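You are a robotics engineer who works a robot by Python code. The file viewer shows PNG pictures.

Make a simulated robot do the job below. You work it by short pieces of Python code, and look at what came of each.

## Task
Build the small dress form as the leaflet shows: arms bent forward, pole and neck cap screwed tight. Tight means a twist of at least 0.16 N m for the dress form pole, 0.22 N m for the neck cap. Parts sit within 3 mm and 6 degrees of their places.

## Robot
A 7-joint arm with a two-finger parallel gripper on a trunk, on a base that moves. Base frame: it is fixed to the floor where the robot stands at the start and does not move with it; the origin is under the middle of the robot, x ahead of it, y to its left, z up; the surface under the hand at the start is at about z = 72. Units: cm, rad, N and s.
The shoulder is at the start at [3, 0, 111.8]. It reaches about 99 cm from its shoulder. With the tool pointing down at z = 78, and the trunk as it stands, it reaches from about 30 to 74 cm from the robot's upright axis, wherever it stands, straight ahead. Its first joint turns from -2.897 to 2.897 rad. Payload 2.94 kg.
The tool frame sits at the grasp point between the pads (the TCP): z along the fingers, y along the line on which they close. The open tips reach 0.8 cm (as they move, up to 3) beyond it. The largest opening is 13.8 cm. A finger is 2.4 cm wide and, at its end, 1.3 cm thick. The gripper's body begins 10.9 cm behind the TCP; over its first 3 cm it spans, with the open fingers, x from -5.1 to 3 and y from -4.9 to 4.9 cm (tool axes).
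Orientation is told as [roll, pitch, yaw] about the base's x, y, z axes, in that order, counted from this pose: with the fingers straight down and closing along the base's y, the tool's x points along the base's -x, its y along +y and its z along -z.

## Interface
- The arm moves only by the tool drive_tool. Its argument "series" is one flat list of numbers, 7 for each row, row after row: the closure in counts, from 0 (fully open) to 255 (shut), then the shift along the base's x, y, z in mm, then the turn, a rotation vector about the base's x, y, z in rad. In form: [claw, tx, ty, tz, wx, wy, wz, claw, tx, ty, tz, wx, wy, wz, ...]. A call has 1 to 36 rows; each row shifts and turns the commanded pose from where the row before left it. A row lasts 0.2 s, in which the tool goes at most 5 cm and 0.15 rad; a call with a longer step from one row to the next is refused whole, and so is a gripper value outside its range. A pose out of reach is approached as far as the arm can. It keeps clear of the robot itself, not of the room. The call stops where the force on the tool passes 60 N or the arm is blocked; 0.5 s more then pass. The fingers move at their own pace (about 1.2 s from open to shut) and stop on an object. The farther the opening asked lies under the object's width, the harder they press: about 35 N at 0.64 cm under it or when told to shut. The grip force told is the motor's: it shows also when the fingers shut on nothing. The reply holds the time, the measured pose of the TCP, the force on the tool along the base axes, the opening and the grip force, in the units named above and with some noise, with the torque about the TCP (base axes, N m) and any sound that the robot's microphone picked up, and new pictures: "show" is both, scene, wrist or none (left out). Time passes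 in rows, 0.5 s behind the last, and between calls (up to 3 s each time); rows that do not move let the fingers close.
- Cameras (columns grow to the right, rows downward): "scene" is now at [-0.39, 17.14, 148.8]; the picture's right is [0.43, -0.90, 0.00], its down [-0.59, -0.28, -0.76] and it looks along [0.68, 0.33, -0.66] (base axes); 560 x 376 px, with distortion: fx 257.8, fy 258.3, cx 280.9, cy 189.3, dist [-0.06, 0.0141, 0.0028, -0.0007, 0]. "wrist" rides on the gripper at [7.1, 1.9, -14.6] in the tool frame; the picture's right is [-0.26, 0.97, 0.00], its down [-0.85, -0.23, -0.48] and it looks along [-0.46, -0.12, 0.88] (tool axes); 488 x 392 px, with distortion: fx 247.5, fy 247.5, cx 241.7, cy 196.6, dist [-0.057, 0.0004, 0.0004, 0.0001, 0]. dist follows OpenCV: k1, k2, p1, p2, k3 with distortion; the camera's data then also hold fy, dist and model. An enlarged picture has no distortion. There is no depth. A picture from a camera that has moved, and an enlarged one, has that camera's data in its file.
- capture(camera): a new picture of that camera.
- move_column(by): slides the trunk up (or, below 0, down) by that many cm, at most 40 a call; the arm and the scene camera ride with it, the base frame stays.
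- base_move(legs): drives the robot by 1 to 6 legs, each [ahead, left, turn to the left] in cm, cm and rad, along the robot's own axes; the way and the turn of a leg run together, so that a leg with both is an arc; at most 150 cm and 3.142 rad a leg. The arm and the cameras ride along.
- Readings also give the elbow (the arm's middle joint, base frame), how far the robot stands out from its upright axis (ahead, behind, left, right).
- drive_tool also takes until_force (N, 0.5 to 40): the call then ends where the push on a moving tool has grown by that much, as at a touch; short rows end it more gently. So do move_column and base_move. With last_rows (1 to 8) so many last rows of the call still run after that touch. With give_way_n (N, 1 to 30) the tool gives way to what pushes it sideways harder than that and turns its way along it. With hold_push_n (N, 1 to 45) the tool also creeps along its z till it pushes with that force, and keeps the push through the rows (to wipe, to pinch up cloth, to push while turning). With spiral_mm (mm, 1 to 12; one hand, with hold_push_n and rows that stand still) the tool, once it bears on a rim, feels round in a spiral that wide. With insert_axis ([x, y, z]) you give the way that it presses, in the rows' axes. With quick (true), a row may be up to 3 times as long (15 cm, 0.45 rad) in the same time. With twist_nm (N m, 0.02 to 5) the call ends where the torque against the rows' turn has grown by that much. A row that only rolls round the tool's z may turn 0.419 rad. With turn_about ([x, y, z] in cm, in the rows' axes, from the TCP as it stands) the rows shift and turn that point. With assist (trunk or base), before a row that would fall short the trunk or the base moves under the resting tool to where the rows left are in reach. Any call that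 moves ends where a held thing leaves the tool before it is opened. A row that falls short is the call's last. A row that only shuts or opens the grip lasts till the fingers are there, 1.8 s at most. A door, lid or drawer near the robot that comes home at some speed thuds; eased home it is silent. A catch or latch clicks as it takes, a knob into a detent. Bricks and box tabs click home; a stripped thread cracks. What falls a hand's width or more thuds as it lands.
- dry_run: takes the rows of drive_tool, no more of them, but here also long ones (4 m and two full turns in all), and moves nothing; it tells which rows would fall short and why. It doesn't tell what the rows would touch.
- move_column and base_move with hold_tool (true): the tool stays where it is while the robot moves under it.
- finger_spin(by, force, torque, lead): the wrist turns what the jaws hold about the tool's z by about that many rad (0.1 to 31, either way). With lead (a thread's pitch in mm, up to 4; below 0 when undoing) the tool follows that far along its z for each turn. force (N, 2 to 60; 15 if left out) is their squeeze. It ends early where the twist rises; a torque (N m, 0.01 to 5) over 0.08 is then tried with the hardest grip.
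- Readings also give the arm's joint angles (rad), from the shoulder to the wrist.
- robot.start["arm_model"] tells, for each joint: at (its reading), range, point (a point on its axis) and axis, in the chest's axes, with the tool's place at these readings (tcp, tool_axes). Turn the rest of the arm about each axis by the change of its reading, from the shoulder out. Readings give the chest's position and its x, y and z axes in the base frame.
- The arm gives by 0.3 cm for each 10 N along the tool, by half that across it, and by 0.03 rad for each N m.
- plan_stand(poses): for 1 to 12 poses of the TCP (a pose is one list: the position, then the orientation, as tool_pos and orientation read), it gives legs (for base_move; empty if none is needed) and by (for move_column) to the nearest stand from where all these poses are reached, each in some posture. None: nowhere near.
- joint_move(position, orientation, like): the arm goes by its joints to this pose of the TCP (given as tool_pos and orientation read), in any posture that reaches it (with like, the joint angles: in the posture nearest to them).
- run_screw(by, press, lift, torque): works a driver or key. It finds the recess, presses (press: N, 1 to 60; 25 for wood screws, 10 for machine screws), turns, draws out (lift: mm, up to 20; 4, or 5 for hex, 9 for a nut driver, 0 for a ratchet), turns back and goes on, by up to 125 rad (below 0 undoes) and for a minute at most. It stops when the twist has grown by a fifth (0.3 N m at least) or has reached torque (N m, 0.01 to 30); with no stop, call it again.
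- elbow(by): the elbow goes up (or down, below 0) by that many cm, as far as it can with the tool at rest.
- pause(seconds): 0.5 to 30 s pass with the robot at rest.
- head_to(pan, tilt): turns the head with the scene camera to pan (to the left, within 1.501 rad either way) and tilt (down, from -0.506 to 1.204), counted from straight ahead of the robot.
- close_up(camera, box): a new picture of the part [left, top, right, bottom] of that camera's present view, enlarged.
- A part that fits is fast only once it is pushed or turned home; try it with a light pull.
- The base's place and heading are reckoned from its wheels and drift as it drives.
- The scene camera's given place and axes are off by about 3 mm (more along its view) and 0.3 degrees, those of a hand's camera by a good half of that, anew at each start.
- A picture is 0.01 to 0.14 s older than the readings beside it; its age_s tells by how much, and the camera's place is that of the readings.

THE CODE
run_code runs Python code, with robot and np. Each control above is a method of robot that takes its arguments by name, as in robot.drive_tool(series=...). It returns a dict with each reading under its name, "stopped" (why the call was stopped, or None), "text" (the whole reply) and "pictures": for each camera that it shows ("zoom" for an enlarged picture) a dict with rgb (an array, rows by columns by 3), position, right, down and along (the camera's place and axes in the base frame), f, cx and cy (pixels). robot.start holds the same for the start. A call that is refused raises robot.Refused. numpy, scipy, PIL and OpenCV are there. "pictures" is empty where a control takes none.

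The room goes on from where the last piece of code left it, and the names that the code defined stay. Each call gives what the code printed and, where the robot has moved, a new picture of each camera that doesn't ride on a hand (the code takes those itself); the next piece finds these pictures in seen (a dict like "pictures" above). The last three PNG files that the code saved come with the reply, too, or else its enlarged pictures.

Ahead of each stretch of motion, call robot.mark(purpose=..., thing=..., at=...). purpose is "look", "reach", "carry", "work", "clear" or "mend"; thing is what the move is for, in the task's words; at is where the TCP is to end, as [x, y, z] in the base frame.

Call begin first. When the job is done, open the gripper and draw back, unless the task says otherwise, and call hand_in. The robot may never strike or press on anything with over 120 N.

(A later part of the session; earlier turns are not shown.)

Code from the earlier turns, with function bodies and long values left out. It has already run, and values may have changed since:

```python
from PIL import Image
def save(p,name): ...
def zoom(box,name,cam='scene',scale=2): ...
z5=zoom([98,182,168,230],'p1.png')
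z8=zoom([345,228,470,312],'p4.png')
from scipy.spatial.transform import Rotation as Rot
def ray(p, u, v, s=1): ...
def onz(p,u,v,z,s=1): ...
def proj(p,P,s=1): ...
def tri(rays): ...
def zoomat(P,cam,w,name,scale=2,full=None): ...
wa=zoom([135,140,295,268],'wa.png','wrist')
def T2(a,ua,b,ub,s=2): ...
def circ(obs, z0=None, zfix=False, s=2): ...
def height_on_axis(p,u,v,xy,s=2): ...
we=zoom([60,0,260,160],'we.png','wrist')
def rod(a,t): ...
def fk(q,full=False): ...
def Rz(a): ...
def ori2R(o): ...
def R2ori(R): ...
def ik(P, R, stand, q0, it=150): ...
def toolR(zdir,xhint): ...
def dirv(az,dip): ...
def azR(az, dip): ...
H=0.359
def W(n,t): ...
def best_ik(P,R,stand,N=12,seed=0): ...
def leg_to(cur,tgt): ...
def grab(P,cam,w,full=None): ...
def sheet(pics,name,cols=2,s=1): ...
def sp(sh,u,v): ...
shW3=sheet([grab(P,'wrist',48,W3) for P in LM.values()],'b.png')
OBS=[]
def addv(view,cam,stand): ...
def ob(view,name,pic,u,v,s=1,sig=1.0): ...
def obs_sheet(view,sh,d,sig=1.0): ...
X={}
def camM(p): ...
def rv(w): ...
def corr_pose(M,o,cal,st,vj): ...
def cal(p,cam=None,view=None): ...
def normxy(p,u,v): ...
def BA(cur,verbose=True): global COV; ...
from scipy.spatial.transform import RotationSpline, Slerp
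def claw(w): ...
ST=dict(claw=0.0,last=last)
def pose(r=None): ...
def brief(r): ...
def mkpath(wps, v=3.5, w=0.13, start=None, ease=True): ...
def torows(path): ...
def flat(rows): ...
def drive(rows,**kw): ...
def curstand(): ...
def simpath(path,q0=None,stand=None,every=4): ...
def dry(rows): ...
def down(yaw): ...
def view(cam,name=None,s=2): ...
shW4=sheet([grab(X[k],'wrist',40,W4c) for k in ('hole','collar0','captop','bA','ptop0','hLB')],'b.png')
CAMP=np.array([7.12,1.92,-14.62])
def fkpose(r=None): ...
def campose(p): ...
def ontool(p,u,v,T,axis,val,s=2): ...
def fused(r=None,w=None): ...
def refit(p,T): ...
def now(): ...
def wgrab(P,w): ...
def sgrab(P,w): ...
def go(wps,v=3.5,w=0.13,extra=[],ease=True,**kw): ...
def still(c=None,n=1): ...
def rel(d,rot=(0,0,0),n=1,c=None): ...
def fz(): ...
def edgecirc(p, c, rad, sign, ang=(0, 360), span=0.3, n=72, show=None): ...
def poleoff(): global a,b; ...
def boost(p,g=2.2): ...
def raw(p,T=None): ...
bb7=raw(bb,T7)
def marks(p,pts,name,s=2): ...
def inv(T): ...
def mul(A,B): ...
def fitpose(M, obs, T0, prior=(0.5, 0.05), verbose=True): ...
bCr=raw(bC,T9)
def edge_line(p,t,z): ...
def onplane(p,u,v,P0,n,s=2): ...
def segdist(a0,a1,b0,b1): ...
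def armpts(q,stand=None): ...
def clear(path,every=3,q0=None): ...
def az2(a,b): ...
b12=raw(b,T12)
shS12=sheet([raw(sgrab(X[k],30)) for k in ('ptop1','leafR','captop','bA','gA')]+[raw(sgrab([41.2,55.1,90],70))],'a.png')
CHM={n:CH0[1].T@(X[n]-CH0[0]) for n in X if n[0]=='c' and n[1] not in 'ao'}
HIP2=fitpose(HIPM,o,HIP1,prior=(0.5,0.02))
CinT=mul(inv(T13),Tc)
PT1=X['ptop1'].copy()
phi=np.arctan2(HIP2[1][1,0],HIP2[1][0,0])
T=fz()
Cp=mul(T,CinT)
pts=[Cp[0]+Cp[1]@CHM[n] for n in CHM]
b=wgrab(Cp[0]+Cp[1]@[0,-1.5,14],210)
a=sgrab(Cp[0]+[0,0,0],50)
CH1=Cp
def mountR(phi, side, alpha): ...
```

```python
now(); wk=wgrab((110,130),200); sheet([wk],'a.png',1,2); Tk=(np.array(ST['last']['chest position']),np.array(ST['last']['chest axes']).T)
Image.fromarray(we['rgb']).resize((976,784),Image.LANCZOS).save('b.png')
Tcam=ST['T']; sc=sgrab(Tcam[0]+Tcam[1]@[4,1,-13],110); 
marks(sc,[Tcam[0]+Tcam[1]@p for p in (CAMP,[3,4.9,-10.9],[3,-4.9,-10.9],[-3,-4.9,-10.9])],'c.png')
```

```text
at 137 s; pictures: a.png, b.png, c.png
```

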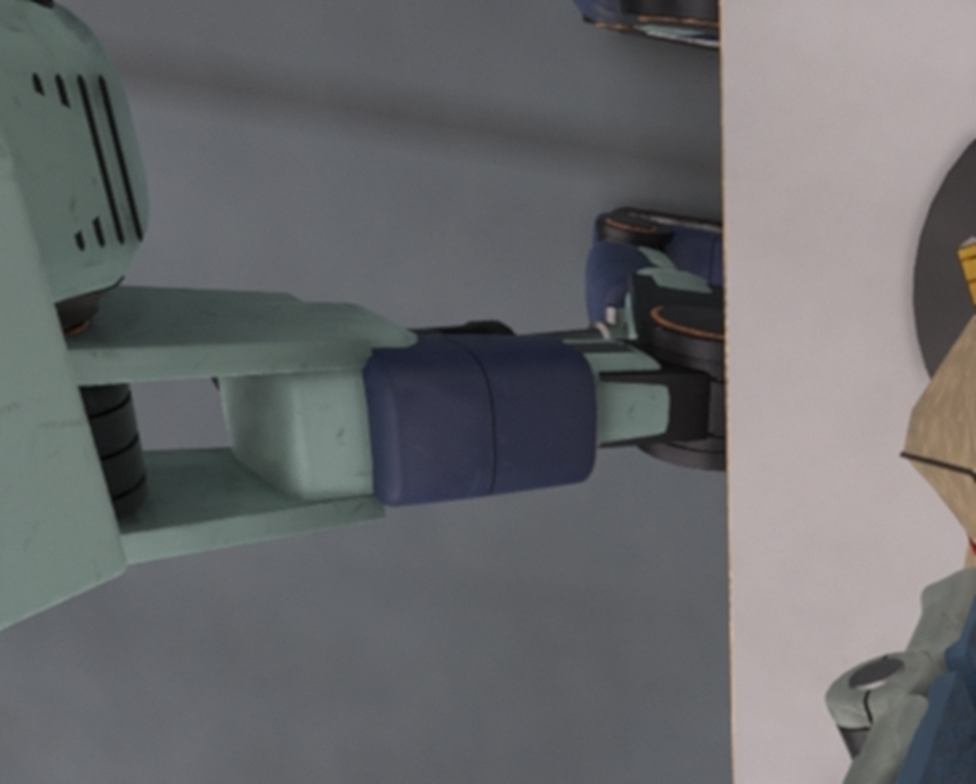

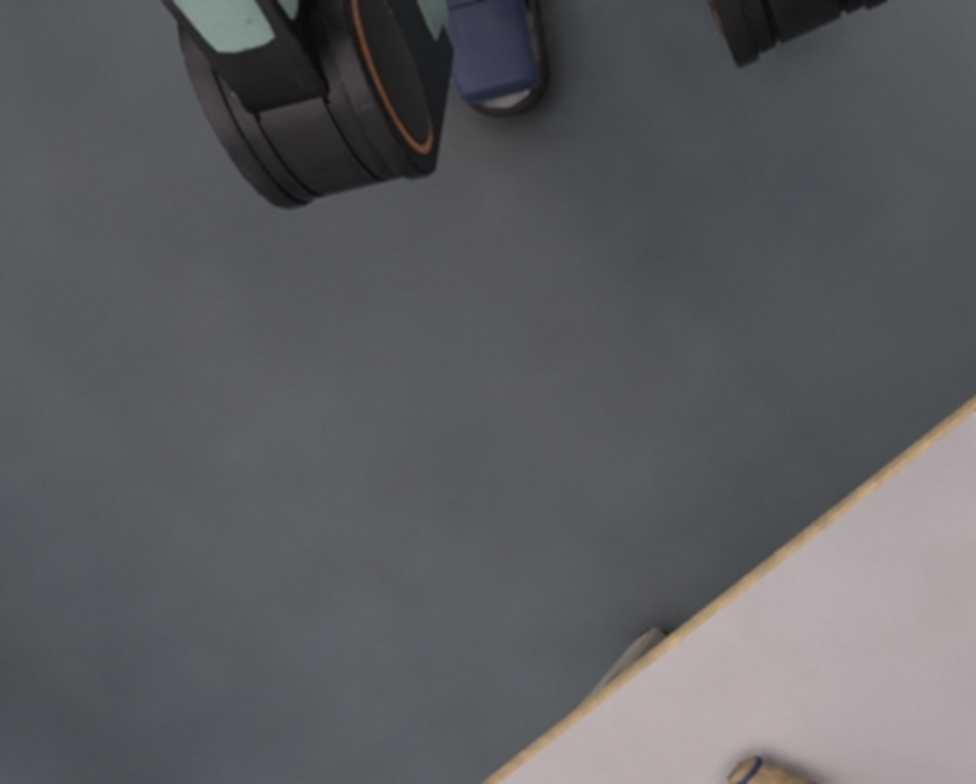

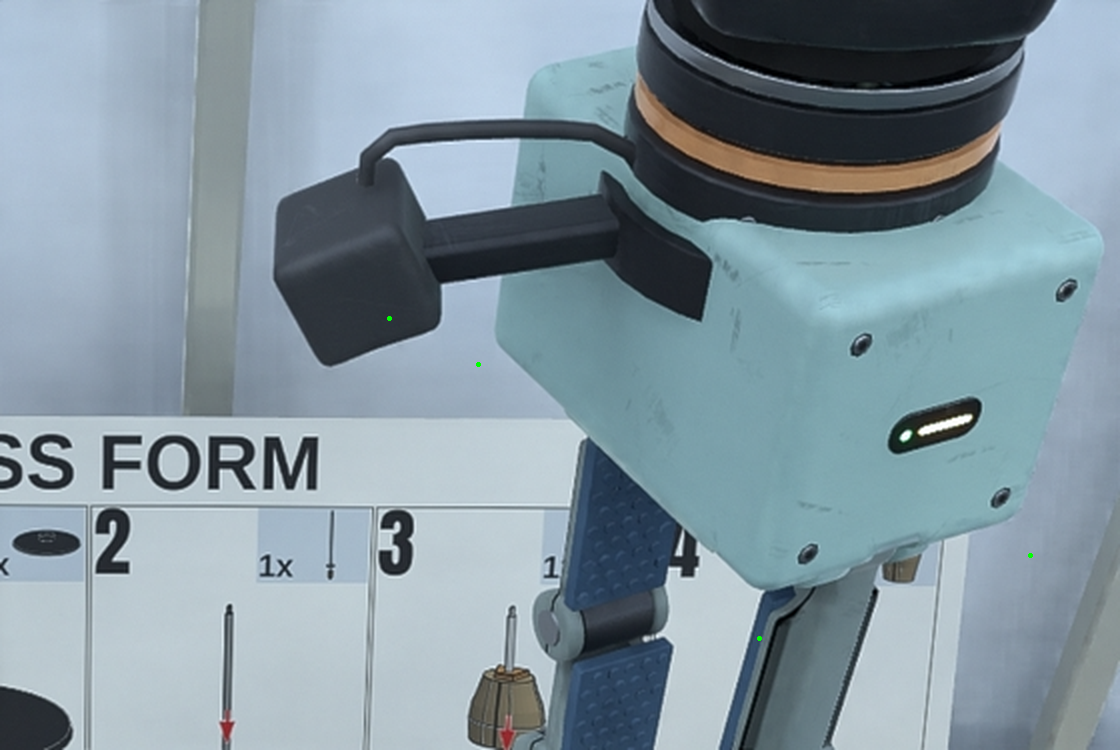

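```python
def inchest(r_): return (Tk[1].T@(r_[0]-Tk[0])+[0,0,111.8],Tk[1].T@r_[1])
for p1,p2 in [((665,387),(273,38)),((665,432),(218,50)),((706,375),(327,95)),((706,437),(258,112))]:
    print(tri([inchest(ray(wk,*p1,2)),ray(cal(we,'wrist'),*p2,2)]))
for nm,p1 in dict(blue_end=(592,410),blue_mid=(492,420),blue_top=(385,430),plate=(126,566)).items():
    o,d=inchest(ray(wk,*p1,2)); print(nm,[ (o+d*(z-o[2])/d[2]).round(1) for z in (55,62,69,72,85)])
for n,t in [(19,-4)]:
    st=[*W(n,t),H,111.8]; print('stand',n,t)
    for al in (34,37,40):
        for nm,C,az in (('blue',[62.9,14,73.9],208),('green',[67.6,-7,73.9],209.5)):
            R=azR(np.radians(az),np.radians(al))
            for dz in (0,6):
                f,m,q=best_ik(np.array(C)+[0,0,dz]-1.7*R[:,2],R,st,6); print(' ',al,nm,dz,'FAIL' if f else 'ok',round(abs(m),2),q)
```

```text
(array([ 14.19 , -11.281,  52.85 ]), [0.04609337158024308, 0.04611252309900424])
(array([ 13.425, -14.724,  51.176]), [0.09174587569296835, 0.09175767099068165])
(array([ 16.35 , -10.455,  51.314]), [0.04683044169964505, 0.04684450135784019])
(array([ 14.985, -15.715,  47.395]), [0.05513314196174722, 0.05515131169412395])
blue_end [array([ 10.5, -12.8,  55. ]), array([ 13.5, -10.7,  62. ]), array([16.5, -8.6, 69. ]), array([17.8, -7.7, 72. ]), array([23.4, -3.8, 85. ])]
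blue_mid [array([  4.3, -14.4,  55. ]), array([  7.9, -12.1,  62. ]), array([11.6, -9.9, 69. ]), array([13.1, -8.9, 72. ]), array([19.9, -4.7, 85. ])]
blue_top [array([ -2.4, -16.1,  55. ]), array([  1.9, -13.7,  62. ]), array([  6.3, -11.2,  69. ]), array([  8.1, -10.2,  72. ]), array([16.2, -5.7, 85. ])]
plate [array([-20.8, -28.1,  55. ]), array([-14.6, -24.5,  62. ]), array([ -8.4, -20.8,  69. ]), array([ -5.8, -19.3,  72. ]), array([  5.8, -12.5,  85. ])]
stand 19 -4
  34 blue 0 ok 0.14 [ 0.003  1.55  -0.072  0.694 -0.074  1.865 -0.157]
  34 blue 6 ok 0.14 [-0.005  1.386 -0.081  0.855 -0.074  1.867 -0.166]
  34 green 0 ok 0.19 [ 0.218  1.624 -0.439  0.591 -0.019  1.814 -0.558]
  34 green 6 ok 0.21 [ 0.179  1.458 -0.448  0.778 -0.045  1.793 -0.591]
  37 blue 0 ok 0.24 [ 0.003  1.477 -0.068  0.815 -0.071  1.765 -0.152]
  37 blue 6 ok 0.22 [-0.005  1.327 -0.079  0.945 -0.07   1.784 -0.163]
  37 green 0 ok 0.3 [ 0.199  1.55  -0.431  0.725 -0.007  1.711 -0.559]
  37 green 6 ok 0.29 [ 0.17   1.399 -0.441  0.87  -0.034  1.713 -0.59 ]
  40 blue 0 ok 0.33 [ 0.003  1.412 -0.065  0.92  -0.068  1.672 -0.149]
  40 blue 6 ok 0.3 [-0.005  1.271 -0.077  1.029 -0.066  1.704 -0.161]
  40 green 0 ok 0.39 [ 0.188  1.486 -0.424  0.835  0.003  1.62  -0.561]
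  40 green 6 ok 0.37 [ 0.165  1.345 -0.434  0.954 -0.024  1.638 -0.59 ]
at 137 s; pictures: none, as the robot has not moved
```

```python
T=now()
Rw=azR(np.radians(194),np.radians(72)); Rm=Slerp([0,1],Rot.from_matrix([T[1],Rw])); Pw=np.array([*W(62,22),109])
wps=[(T[0]+[0,0,4.5],T[1],claw(5.2)),(T[0]+[3,-3.5,6],Rm(0.35).as_matrix(),claw(5.5)),(Pw,Rw,claw(5.5))]
path=mkpath(wps,v=4.0,start=T); q=clear(path,1); rows=torows(path)
for k in range(3): rows[k][0]=claw(5.2)
dry(rows)
robot.mark(purpose='clear',thing='chest piece of the dress form',at=[float(x) for x in Pw])
r=drive(still(claw(5.2))+rows); fz()
robot.mark(purpose='reach',thing='left arm of the dress form',at=[64,14.6,75])
cs=curstand()
r=brief(robot.base_move(legs=[leg_to(cs[:3],[*W(21,-1),H+0.22])])); print(r['robot x, y, heading'],r['chest axes']); T15=fz(); SRAW=view('scene')
addv('W15','wrist',3); addv('S15','scene',3); view('wrist','w.png')
shS15=sheet([raw(sgrab(X[k],32)) for k in ('ptop1','leafL','leafR','captop','bA')]+[raw(sgrab(CH1[0]+[0,0,10],110))],'a.png')
shW15=sheet([raw(wgrab(X[k],40),T15) for k in ('bA','gA','captop','leafR')],'b.png')
```

```text
0 [ 41.1  55.2 109.3] [-0.65  0.05 -0.65  1.95  0.03  1.15  1.13] [38.4 27.4 11.2  0.1] 
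1 [ 41.1  55.2 110.7] [-0.65  0.04 -0.65  1.92  0.02  1.19  1.14] [38.4 28.8 12.6  0.1] 
2 [ 41.1  55.2 113.6] [-0.66  0.01 -0.65  1.86  0.01  1.27  1.16] [38.4 31.7 15.5  1.5] 
3 [ 41.6  54.7 114.5] [-0.64  0.04 -0.67  1.8   0.05  1.33  1.  ] [38.4 32.7 16.5  2.5] 
4 [ 42.7  53.4 115. ] [-0.59  0.09 -0.7   1.75  0.09  1.39  0.8 ] [38.2 33.3 17.2  3.6] 
5 [ 43.9  52.  115.3] [-0.53  0.15 -0.72  1.69  0.13  1.44  0.61] [38.  33.9 17.8  5. ] 
6 [ 44.9  50.7 115.2] [-0.47  0.21 -0.72  1.64  0.16  1.49  0.43] [37.6 34.1 18.3  6.3] 
7 [ 45.9  49.3 114.7] [-0.41  0.27 -0.72  1.59  0.18  1.53  0.26] [37.1 33.9 18.6  7.6] 
8 [ 46.9  47.8 113.9] [-0.34  0.33 -0.71  1.55  0.2   1.55  0.09] [36.4 33.3 18.9  9.1] 
9 [ 48.   46.2 112.7] [-0.28  0.39 -0.69  1.51  0.2   1.57 -0.07] [35.6 32.5 19.1 10.8] 
10 [ 49.   44.5 111.2] [-0.22  0.45 -0.67  1.48  0.2   1.58 -0.22] [34.6 31.5 19.4 12.8] 
11 [ 49.9  43.1 109.8] [-0.17  0.5  -0.65  1.45  0.2   1.58 -0.34] [33.7 30.6 19.8 14.5] 
12 [ 50.3  42.4 109. ] [-0.14  0.52 -0.64  1.44  0.19  1.57 -0.39] [33.2 30.1 20.1 15.3] 
DRY every row is in reach
{'clock': 140.4, 'tool_pos': [50.26, 42.43, 108.88], 'orientation': [0.004, 0.313, 0.244], 'wrist_force': [-0.4, -0.4, -0.7], 'ft_torque': [-0.01, -0.03, 0.03], 'grip_width': 5.49, 'gripper_force': 0.1, 'joint angles': [-0.115, 0.513, -0.602, 1.442, 0.18, 1.569, -0.38], 'chest position': [2.68, 40.17, 111.84], 'stopped': None}
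  >> joints allow a turn about the tool's z of: [4.014, -2.793]
  fused [ 50.28   42.43  108.899] axis [-0.3002, -0.0688, -0.9514]
{'clock': 144.2, 'tool_pos': [65.63, 20.23, 108.94], 'orientation': [0.005, 0.313, 0.478], 'wrist_force': [0.6, 0.2, -0.7], 'ft_torque': [0.01, 0.03, -0.01], 'grip_width': 5.49, 'gripper_force': 0.0, 'joint angles': [-0.117, 0.511, -0.604, 1.443, 0.178, 1.569, -0.379], 'chest position': [20.05, 6.84, 111.84], 'stopped': None}
[20.04, 6.78, 0.597] [[0.829, 0.5593, 0.0], [-0.5593, 0.829, 0.0005], [0.0003, -0.0004, 1.0]]
  fused [ 65.768  20.233 108.959] axis [-0.2742, -0.1379, -0.9517]
at 144 s; pictures: scene, w.png, a.png, b.png
```

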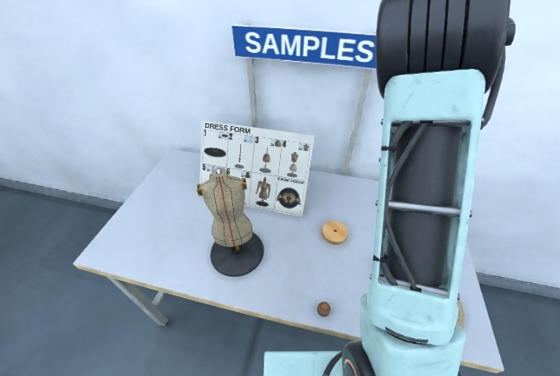

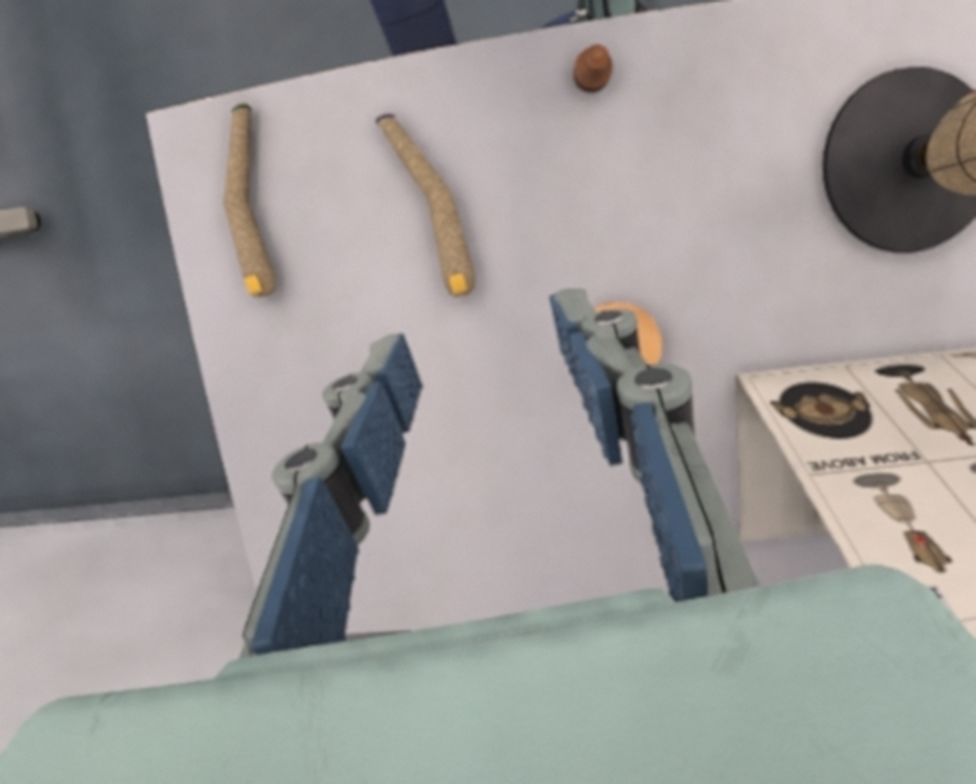

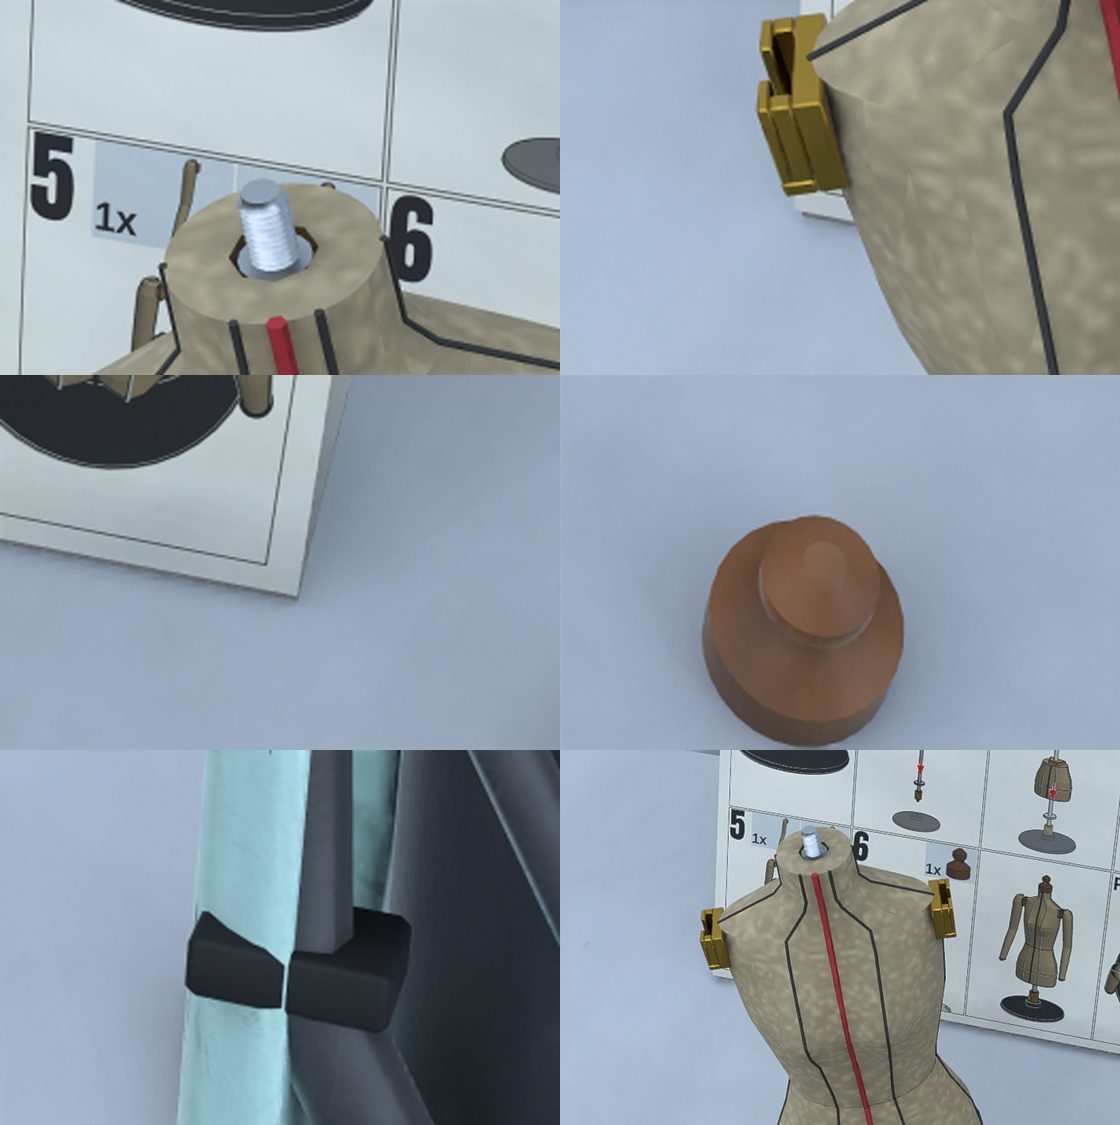

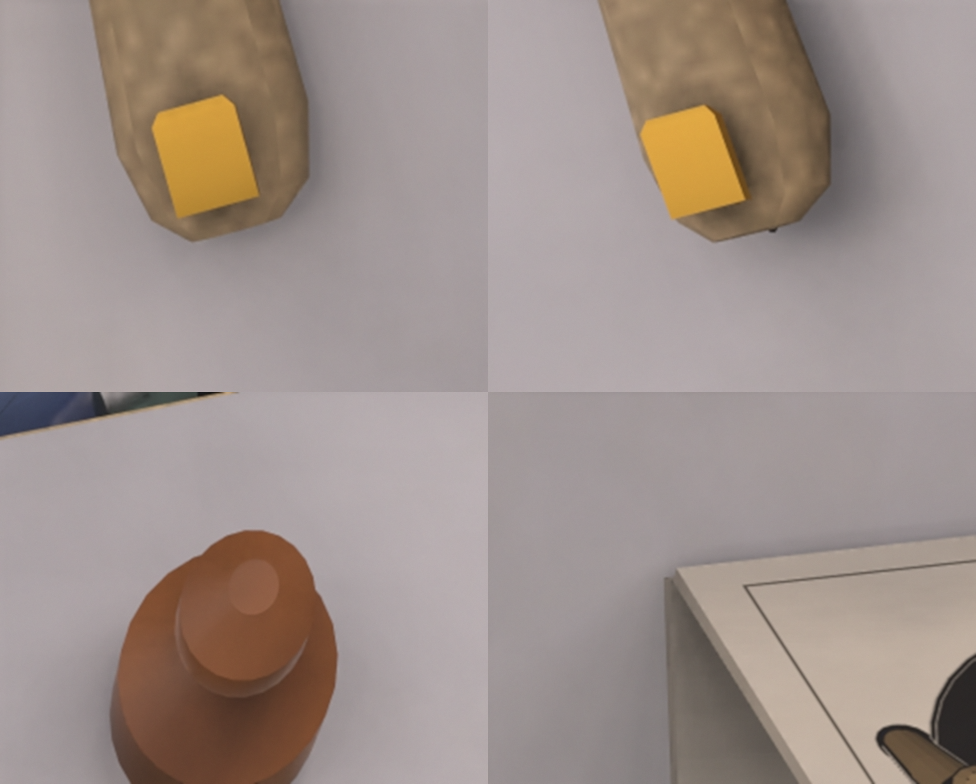

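```python
obs_sheet('S15',shS15,dict(ptop1=(259,191.5),leafR=(267,564),captop=(824,562)))
obs_sheet('W15',shW15,dict(bA=(259,196),bB=(177,218),bC=(235,105),bD=(152,127),bE=(223,95),bF=(159,112),gA=(742,200),gB=(672,219),captop=(254,587),leafR=(745,586)))
for n,(u,v) in dict(bC=(343,484),bD=(506,524),bE=(353,517),bF=(482,555)).items(): ob('W7',n,bb7,u,v,2,1.3)
obs_sheet('W4',shW4,dict(bC=(811,453),bE=(815,435)),1.5); obs_sheet('W3',shW3,dict(bD=(724,595),bF=(727,583),bE=(772,564)),1.5); obs_sheet('S12',shS12,dict(bD=(938,602)),1.5)
OBS[:]=[o for o in OBS if not (o[0]=='W3' and o[1]=='bA')]
BA(3)
for n in sorted(X):
    if n[0] in 'bgp' or n=='captop': print(n,X[n],COV[n])
wArms=raw(wgrab((180,100),150),T15); sheet([wArms],'a.png',1,2)
wBody=raw(wgrab([41.2,55,80],64),T15); sheet([wBody],'b.png',1,2)
sBody=raw(sgrab(CH1[0]+[0,0,12.5],64)); sheet([sBody],'c.png',1,2)
```

```text
rms 0.49920866713414075 out [('S3', 'cRbust', array([-2.6, -1.1]))]
scene [-0.104  0.313 -0.75 ] [-1.328 -2.339 -1.9  ] sd [0.068 0.095 0.081] [1.02  0.792 0.627]
wrist [-0.019  0.147  0.188] [1.41  2.372 0.013] sd [0.035 0.032 0.068] [0.626 0.628 0.689]
{0: array([-0.193,  0.173,  0.002]), 1: array([-0.195,  0.257,  0.   ]), 2: array([-0.165,  0.194,  0.001])}
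bA [63.537 15.414 75.091] [0.045 0.046 0.065]
bB [64.198 14.181 75.064] [0.045 0.046 0.065]
bC [62.191 14.719 75.205] [0.046 0.046 0.068]
bD [62.861 13.482 75.18 ] [0.046 0.046 0.066]
bE [62.101 14.502 75.158] [0.046 0.046 0.067]
bF [62.598 13.528 75.11 ] [0.046 0.046 0.067]
captop [40.335 22.477 76.243] [0.049 0.05  0.067]
gA [68.275 -5.593 75.   ] [0.056 0.064 0.086]
gB [68.889 -6.811 75.02 ] [0.057 0.066 0.086]
ptop0 [ 65.699  31.499 108.022] [0.048 0.05  0.066]
ptop1 [ 41.026  55.311 109.076] [0.055 0.06  0.075]
at 144 s; pictures: a.png, b.png, c.png
```

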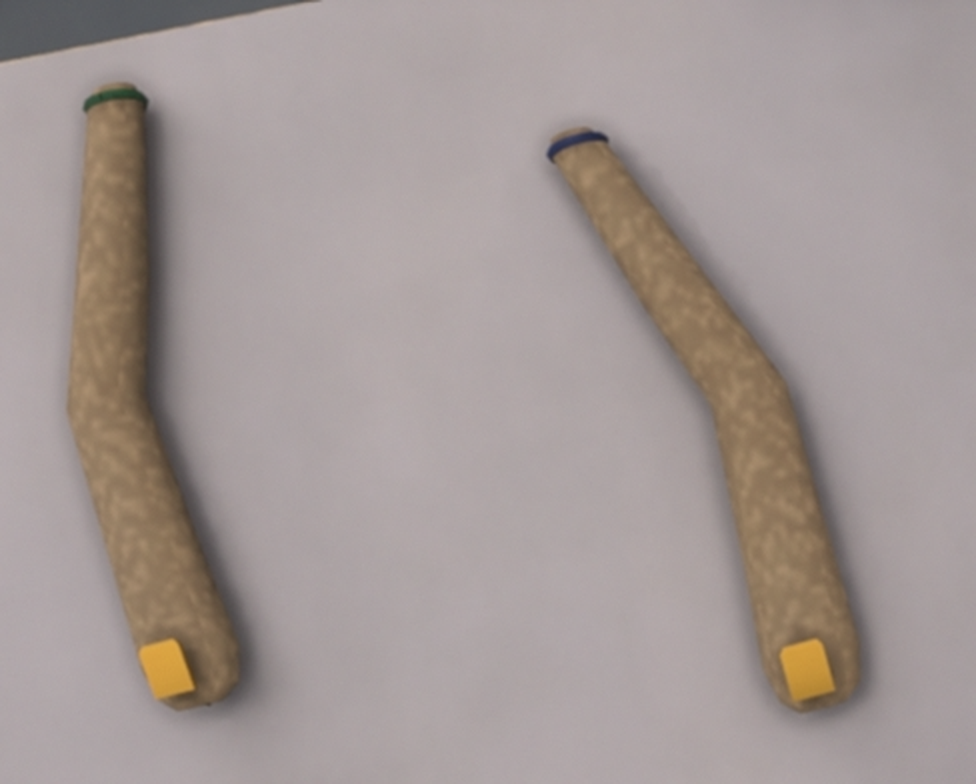

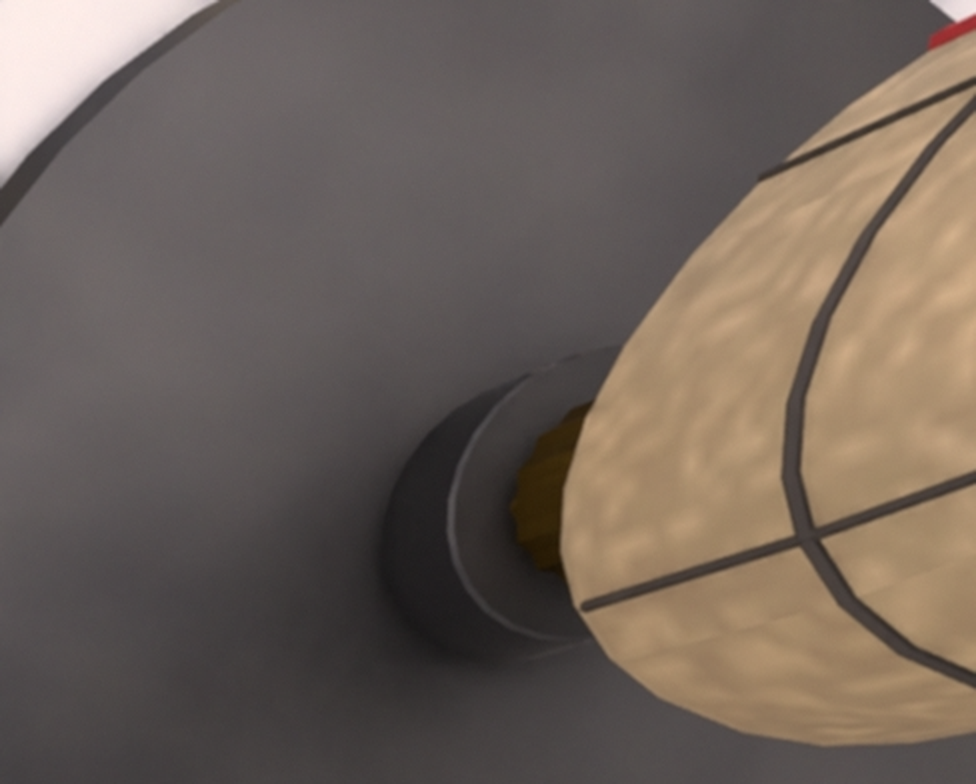

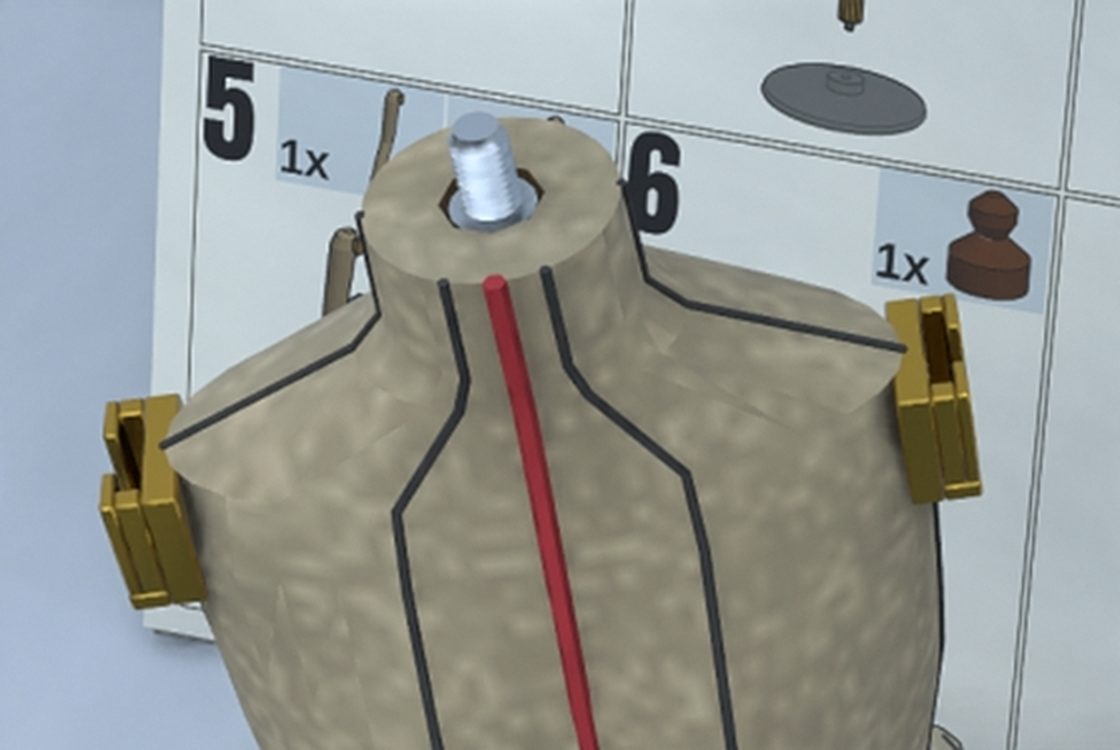

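```python
c7=cal(bb7,view='W7'); c15=cal(shW15['pics'][0],view='W15')
def tabframe(A,B,C,D):
    y=(A-B)+(C-D); u=(A-C)+(B-D); u/=np.linalg.norm(u); y-=u*(y@u); y/=np.linalg.norm(y)
    return ((A+B)/2,np.stack([u,y,np.cross(u,y)],1))   # x up the arm, y toward corner A, z tab's face normal
AB0=tabframe(*[X[k] for k in ('bA','bB','bC','bD')]); print(AB0)
loc=lambda P,F=AB0: F[1].T@(P-F[0])
for nm,p7,p15 in [('top',(746,181),(237,229)),('ring2',(740,262),(230.5,198.5))]:
    P,e=tri([ray(c7,*p7,2),ray(c15,*p15)]); print(nm,P,loc(P),e)
for nm,p in dict(r3A=(308,103),r3B=(118,155),r2A=(309,177),r2B=(152,220)).items(): print(nm,loc(onz(c15,*p,73.3)))
for nm,p in dict(Bin=(656,268),Din=(540,520),B=(626,268),D=(506,524)).items(): print(nm,loc(onplane(c7,*p,X['bB'],AB0[1][:,1])))
for k in 'ABCDEF': print(k,loc(X['b'+k]))
ca=cal(wArms,view='W15')
for nm,pw,ps,pw0 in [('bH',(577,146),(390,544),(466,111)),('gH',(115,101),(853,684),(65,266))]:
    P,e=tri([ray(ca,*pw,2),ray(cal(z8,view='S0'),*ps,2),ray(cal(wa,view='W0'),*pw0,2)]); print(nm,P,loc(P),e)
print('elbows',onz(ca,750,392,73.1,2),loc(onz(ca,750,392,73.1,2)),onz(ca,108,403,73.1,2))
CHM['ckLF']=CHM['ckRF']*[1,-1,1]; CHM['ckLB']=CHM['ckRB']*[1,-1,1]
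cb=cal(sBody,view='S15')
o=[(cb,n,u,v,2) for n,(u,v) in dict(cSRT=(359,214),cRT=(443,283),cLT=(545,270),cSLT=(621,183),cBT=(555,119),cSRend=(162,445),cSLend=(905,349),cRsh=(397,513),cLsh=(688,474)).items()]
CH2=fitpose(CHM,o,(np.array([*X['ptop1'][:2],91.8]),Rz(phi)),prior=(0.06,np.array([0.003,0.003,0.05]))); print(CH2,np.degrees(np.arctan2(CH2[1][1,0],CH2[1][0,0])))
marks(cb,[CH2[0]+CH2[1]@CHM[n] for n in CHM],'c.png')
```

```text
(array([63.867, 14.798, 75.078]), array([[ 0.885, -0.46 ,  0.075],
       [ 0.46 ,  0.888,  0.019],
       [-0.076,  0.017,  0.997]]))
top [64.183 15.02  73.617] [ 0.492  0.027 -1.428] [0.007350730666220902, 0.007350730666216261]
ring2 [63.71  14.772 73.384] [-0.024  0.02  -1.701] [0.00032069624767332844, 0.00032069624768829813]
r3A [-1.211  1.695 -1.904]
r3B [-1.208 -1.67  -1.846]
r2A [-0.027  1.4   -1.81 ]
r2B [-0.016 -1.391 -1.76 ]
Bin [ 0.028 -0.7   -0.235]
Din [-1.485 -0.7   -0.257]
B [ 0.021 -0.7    0.011]
D [-1.501 -0.7   -0.002]
A [-0.01   0.7    0.001]
B [ 0.01  -0.7   -0.001]
C [-1.529  0.703 -0.001]
D [-1.503 -0.703  0.001]
E [-1.705  0.551 -0.058]
F [-1.71  -0.543 -0.088]
bH [48.8    3.455 73.011] [-18.392  -3.175  -3.413] [0.010082158546346807, 0.030932830250667023, 0.023270915999889098]
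gH [ 50.512 -11.706  73.039] [-23.852 -17.42   -3.551] [0.012732430493814693, 0.01640954308225828, 0.010653576651358208]
elbows [54.909 10.435 73.1  ] [-9.783  0.213 -2.729] [ 59.778 -10.774  73.1  ]
  fit rms 6.07 d [-0.001 -0.012  0.015 -0.001 -0.    -0.005] sd [0.039 0.043 0.044 0.002 0.002 0.006]
(array([41.026, 55.299, 91.815]), array([[-0.715,  0.699, -0.   ],
       [-0.699, -0.715,  0.001],
       [ 0.   ,  0.001,  1.   ]])) -135.62794508844905
at 144 s; pictures: c.png
```

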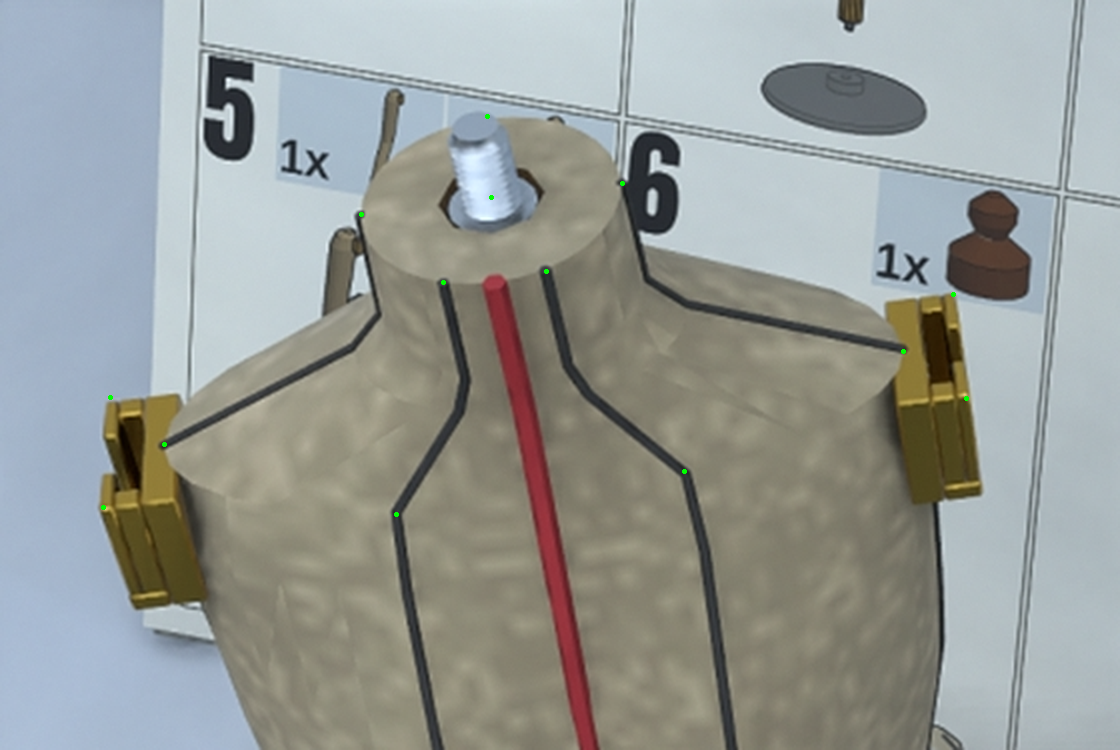

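```python
azc=az2('cSLend','cSRend'); CH0=(np.array([*X['cneck'][:2],X['cRedB'][2]]),Rz(azc-np.pi/2))
c12=cal(b12,view='W12'); c9=cal(bCr,view='W9'); c0=cal(z5,view='S0')
print('back',[loc(onplane(c12,u,v,CH0[0],CH0[1][:,1]),CH0).round(2) for u,v in [(610,496),(609,458),(620,441),(663,388),(670,358)]])
print('red',[loc(onplane(c0,u,v,CH0[0],CH0[1][:,1]),CH0).round(2) for u,v in [(451,138),(480,193),(495,217),(530,262),(580,322),(625,377),(650,415)]])
print('ring',[loc(onz(c12,u,v,X['cSRend'][2],2),CH0).round(2) for u,v in [(400,183),(380,220),(372,270),(470,170),(500,183),(530,212)]])
print('outline@10.7',[loc(onz(c12,u,v,CH0[0][2]+10.7,2),CH0).round(2) for u,v in [(540,160),(590,215),(630,280),(660,350)]])
def graspT(AF,dip,s=0.7,x0=0.45):
    al=np.radians(dip+4.3); z=np.array([-np.cos(al),0,-np.sin(al)]); x=np.array([-np.sin(al),0,np.cos(al)]); G=(np.array([-1.25,0,-1.87])-(2.68-s)*z+x0*x,toolR(z,x))
    return mul(AF,G),G
gy=X['gA']-X['gB']; azg=np.arctan2(gy[1],gy[0])-np.pi/2; azb=np.arctan2(AB0[1][1,0],AB0[1][0,0]); print(np.degrees([azb,azg]))
AG0=((X['gA']+X['gB'])/2,Rz(azg)@rod(np.array([0,1.,0]),0.076)@rod(np.array([1.,0,0]),-0.017))
print('green hand',loc(np.array([50.512,-11.706,73.039]),AG0))
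for dip in (30,32,34):
    for nm,AF in (('b',AB0),('g',AG0)):
        Tg,G=graspT(AF,dip)
        for off in (np.zeros(3),np.array([0,0,3.5])-1.5*Tg[1][:,2]):
            f,m,q=best_ik(Tg[0]+off,Tg[1],curstand(),6); print(dip,nm,'FAIL' if f else 'ok',round(abs(m),2),q)
        T=now(); dry([[0,*((Tg[0]+off-T[0])*10),*Rot.from_matrix(Tg[1]@T[1].T).as_rotvec()],[0,*(-off*10),0,0,0]])
```

```text
back [array([-1.69, -0.  , 15.95]), array([-1.81, -0.  , 14.06]), array([-2.07,  0.  , 13.28]), array([-3.16,  0.  , 10.68]), array([-3.54,  0.  ,  8.6 ])]
red [array([ 1.7 ,  0.  , 15.97]), array([ 1.69, -0.  , 14.22]), array([ 1.77,  0.  , 13.46]), array([ 2.17,  0.  , 12.11]), array([ 2.84,  0.  , 10.31]), array([ 3.44, -0.  ,  8.62]), array([3.63, 0.  , 7.35])]
ring [array([ 0.54, -5.05, 12.19]), array([ 1.06, -4.57, 12.19]), array([ 1.45, -3.82, 12.19]), array([-0.67, -4.93, 12.19]), array([-1.1 , -4.6 , 12.19]), array([-1.48, -4.02, 12.19])]
outline@10.7 [array([-1.86, -4.64, 10.7 ]), array([-2.51, -3.49, 10.7 ]), array([-2.97, -2.17, 10.7 ]), array([-3.25, -0.74, 10.7 ])]
[27.468 26.753]
green hand [-18.41    3.276  -3.324]
30 b ok 0.12 [ 0.206  1.586 -0.336  0.719  0.108  1.886 -0.315]
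30 b ok 0.06 [ 0.202  1.516 -0.338  0.731  0.093  1.943 -0.326]
DRY every row is in reach
30 g ok 0.02 [ 0.578  1.774 -0.469  0.308 -0.058  1.982 -0.577]
30 g ok 0.01 [ 0.552  1.678 -0.469  0.386 -0.071  2.    -0.601]
DRY every row is in reach
32 b ok 0.19 [ 0.3    1.519 -0.074  0.798 -0.114  1.821 -0.207]
32 b ok 0.13 [ 0.192  1.47  -0.338  0.808  0.099  1.88  -0.329]
DRY every row is in reach
32 g ok 0.15 [ 0.54   1.68  -0.459  0.501 -0.046  1.862 -0.572]
32 g ok 0.1 [ 0.524  1.601 -0.462  0.537 -0.06   1.902 -0.595]
DRY every row is in reach
34 b ok 0.25 [ 0.301  1.475 -0.072  0.869 -0.111  1.76  -0.203]
34 b ok 0.19 [ 0.183  1.427 -0.339  0.878  0.104  1.822 -0.333]
DRY every row is in reach
34 g ok 0.23 [ 0.521  1.619 -0.452  0.614 -0.037  1.781 -0.57 ]
34 g ok 0.18 [ 0.507  1.543 -0.456  0.642 -0.051  1.827 -0.592]
DRY every row is in reach
at 144 s; pictures: scene
```

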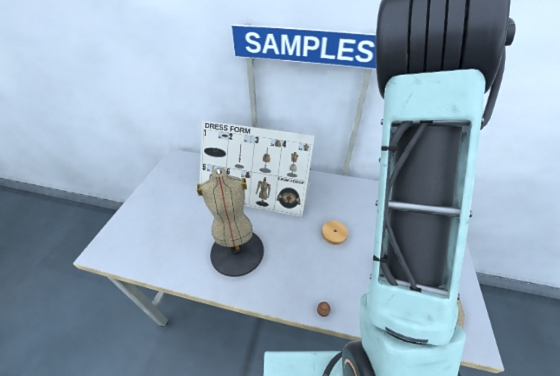

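```python
Tg,G=graspT(AB0,33); off=np.array([0,0,3.2])-1.0*Tg[1][:,2]
T=now(); Rm=Slerp([0,1],Rot.from_matrix([T[1],Tg[1]]))
wps=[([65,16.5,91],Rm(0.5).as_matrix(),claw(5.3)),(Tg[0]+off,Tg[1],claw(5.3))]
path=mkpath(wps,v=3.5,start=T); clear(path,2); rows=torows(path); dry(rows)
robot.mark(purpose='reach',thing='left arm of the dress form',at=[float(x) for x in Tg[0]])
r=drive(rows); T16=fz(); print('err',T16[0]-Tg[0]-off,Rot.from_matrix(T16[1]@Tg[1].T).as_rotvec())
b=wgrab(AB0[0]+AB0[1]@[-1,0,-1],84); marks(b,[X['b'+k] for k in 'ABCDEF'],'b.png'); b16=raw(b,T16); view('wrist','w.png')
g16=raw(wgrab(AG0[0]+AG0[1]@[-1,0,-1],60),T16); h16=raw(wgrab([48.8,3.455,73.01],30),T16); sh16=sheet([g16,h16],'c.png')
```

```text
0 [ 65.8  20.2 109. ] [-0.12  0.51 -0.6   1.45  0.18  1.57 -0.38] [45.6 46.3 44.5 42.5] 
2 [ 65.6  19.2 105.1] [-0.09  0.59 -0.59  1.46  0.19  1.55 -0.4 ] [44.3 44.6 44.5 43.2] 
4 [65.3 17.8 98.7] [-0.04  0.74 -0.57  1.45  0.2   1.53 -0.43] [41.7 41.7 45.3 44.2] 
6 [65.  16.7 92.2] [ 0.    0.92 -0.53  1.39  0.21  1.54 -0.44] [38.8 38.8 46.2 45.1] 
8 [64.8 15.8 85.7] [ 0.06  1.15 -0.5   1.21  0.21  1.64 -0.43] [35.8 35.8 47.1 45.7] 
10 [64.7 15.3 79.8] [ 0.12  1.4  -0.47  0.95  0.21  1.79 -0.4 ] [34.9 34.9 47.6 46.1] 
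11 [64.6 15.2 78.5] [ 0.14  1.47 -0.46  0.86  0.21  1.84 -0.39] [35.2 35.2 47.7 46.2] 
DRY every row is in reach
{'clock': 146.8, 'tool_pos': [64.64, 15.3, 78.51], 'orientation': [0.037, 0.999, 0.505], 'wrist_force': [-0.5, -0.2, -1.0], 'ft_torque': [0.01, 0.01, 0.0], 'grip_width': 5.15, 'gripper_force': 0.1, 'joint angles': [0.145, 1.473, -0.445, 0.853, 0.194, 1.845, -0.379], 'chest position': [19.89, 6.96, 111.95], 'stopped': None}
  >> joints allow a turn about the tool's z of: [3.665, -2.967]
  fused [64.523 15.348 78.472] axis [-0.7528, -0.3743, -0.5414]
err [-0.117  0.155 -0.035] [ 0.001  0.004 -0.004]
at 147 s; pictures: scene, b.png, w.png, c.png
```

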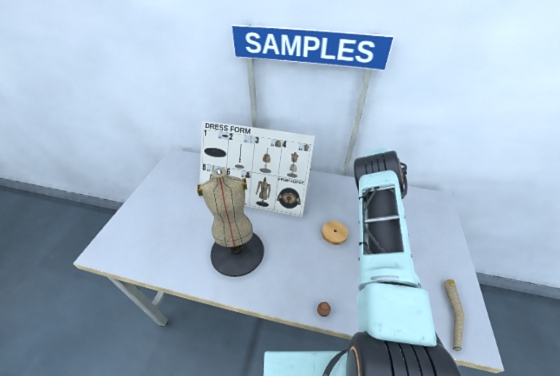

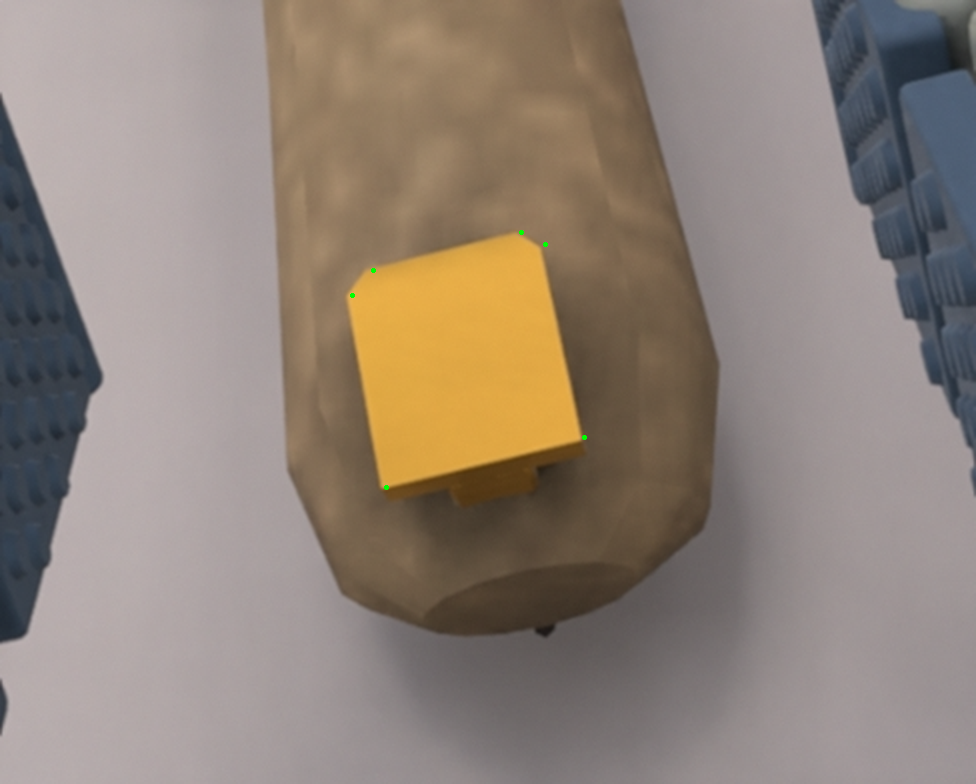

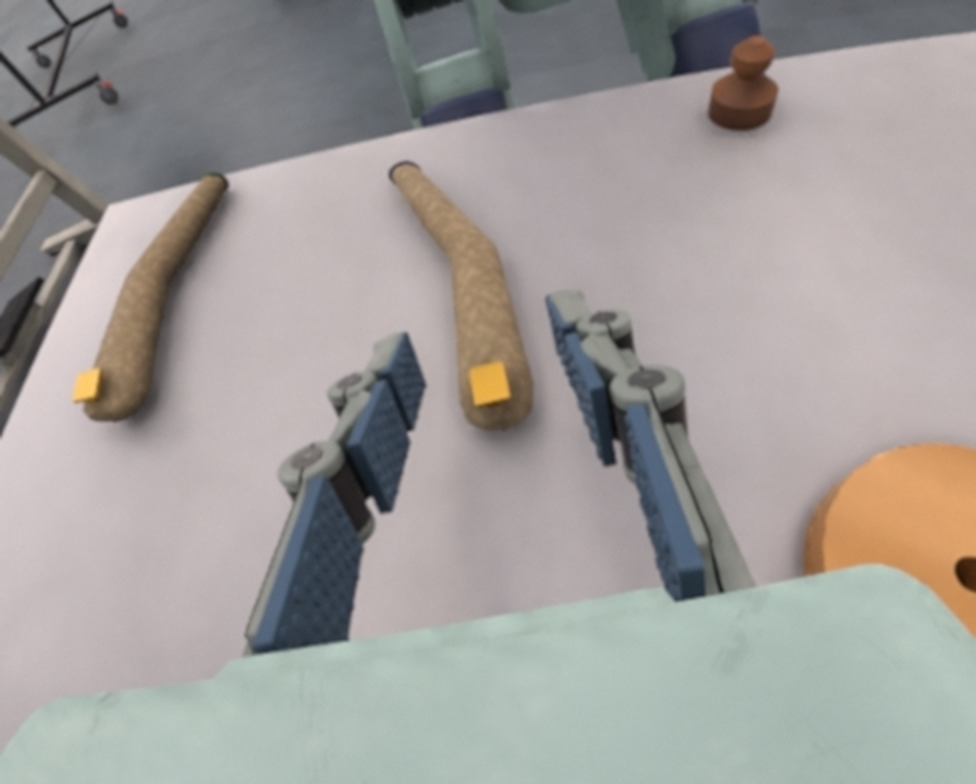

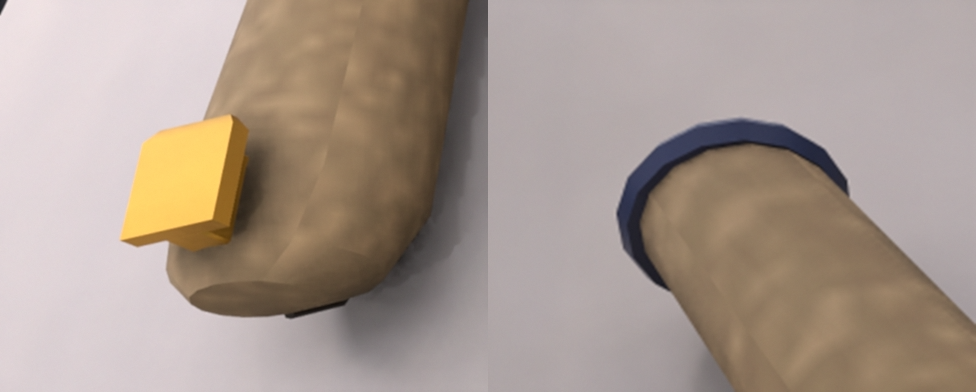

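```python
addv('W16','wrist',3)
for n,(u,v) in dict(bA=(581,438),bB=(381,489),bC=(542,246),bD=(348,296),bE=(519,233),bF=(369,272)).items(): ob('W16',n,b16,u,v,2)
obs_sheet('W16',sh16,dict(gA=(212,220),gB=(121,240),gC=(231,125),gD=(142,143),bH=(734,212)))
obs_sheet('W15',shW15,dict(gC=(714,114),gD=(641,133)))
for nm,pw,ps,pw0 in [('bH',(577,146),(390,544),(466,111)),('gH',(115,101),(853,684),(65,266))]:
    ob('W15',nm,wArms,*pw,2,1.5); ob('S0',nm,z8,*ps,2,1.5); ob('W0',nm,wa,*pw0,2,1.5)
cap16=raw(wgrab(X['captop']-[0,0,2.1],64),T16); sheet([cap16],'c.png',1,2)
r=go([(Tg[0]+[0,0,0.8],Tg[1],claw(4.7)),(Tg[0]+[0,0,0.03],Tg[1],claw(4.5))],v=0.7,until_force=5); T17=ST['T']; print('err',T17[0]-Tg[0])
b=wgrab(AB0[0]+AB0[1]@[-1,0,-1],110); marks(b,[X['b'+k] for k in 'ABCDEF'],'b.png'); b17=raw(b,T17)
h17=raw(wgrab([48.8,3.455,73.01],30),T17); sheet([h17],'a.png',1)
print('lowest corner',T17[0]+T17[1]@[-1.3,0,2.65])
```

```text
{'clock': 148.8, 'tool_pos': [64.0, 14.7, 74.94], 'orientation': [0.03, 0.99, 0.504], 'wrist_force': [-0.4, -0.7, -0.6], 'ft_torque': [-0.01, 0.0, 0.01], 'grip_width': 4.53, 'gripper_force': 0.0, 'joint angles': [0.157, 1.532, -0.435, 0.834, 0.199, 1.792, -0.368], 'chest position': [19.91, 6.96, 111.95], 'stopped': None}
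  >> joints allow a turn about the tool's z of: [3.665, -2.967]
  fused [63.951 14.653 74.912] [0.0289, 0.9894, 0.5033]
err [ 0.061 -0.162  0.149]
lowest corner [62.601 13.997 72.371]
at 149 s; pictures: scene, c.png, b.png, a.png
```

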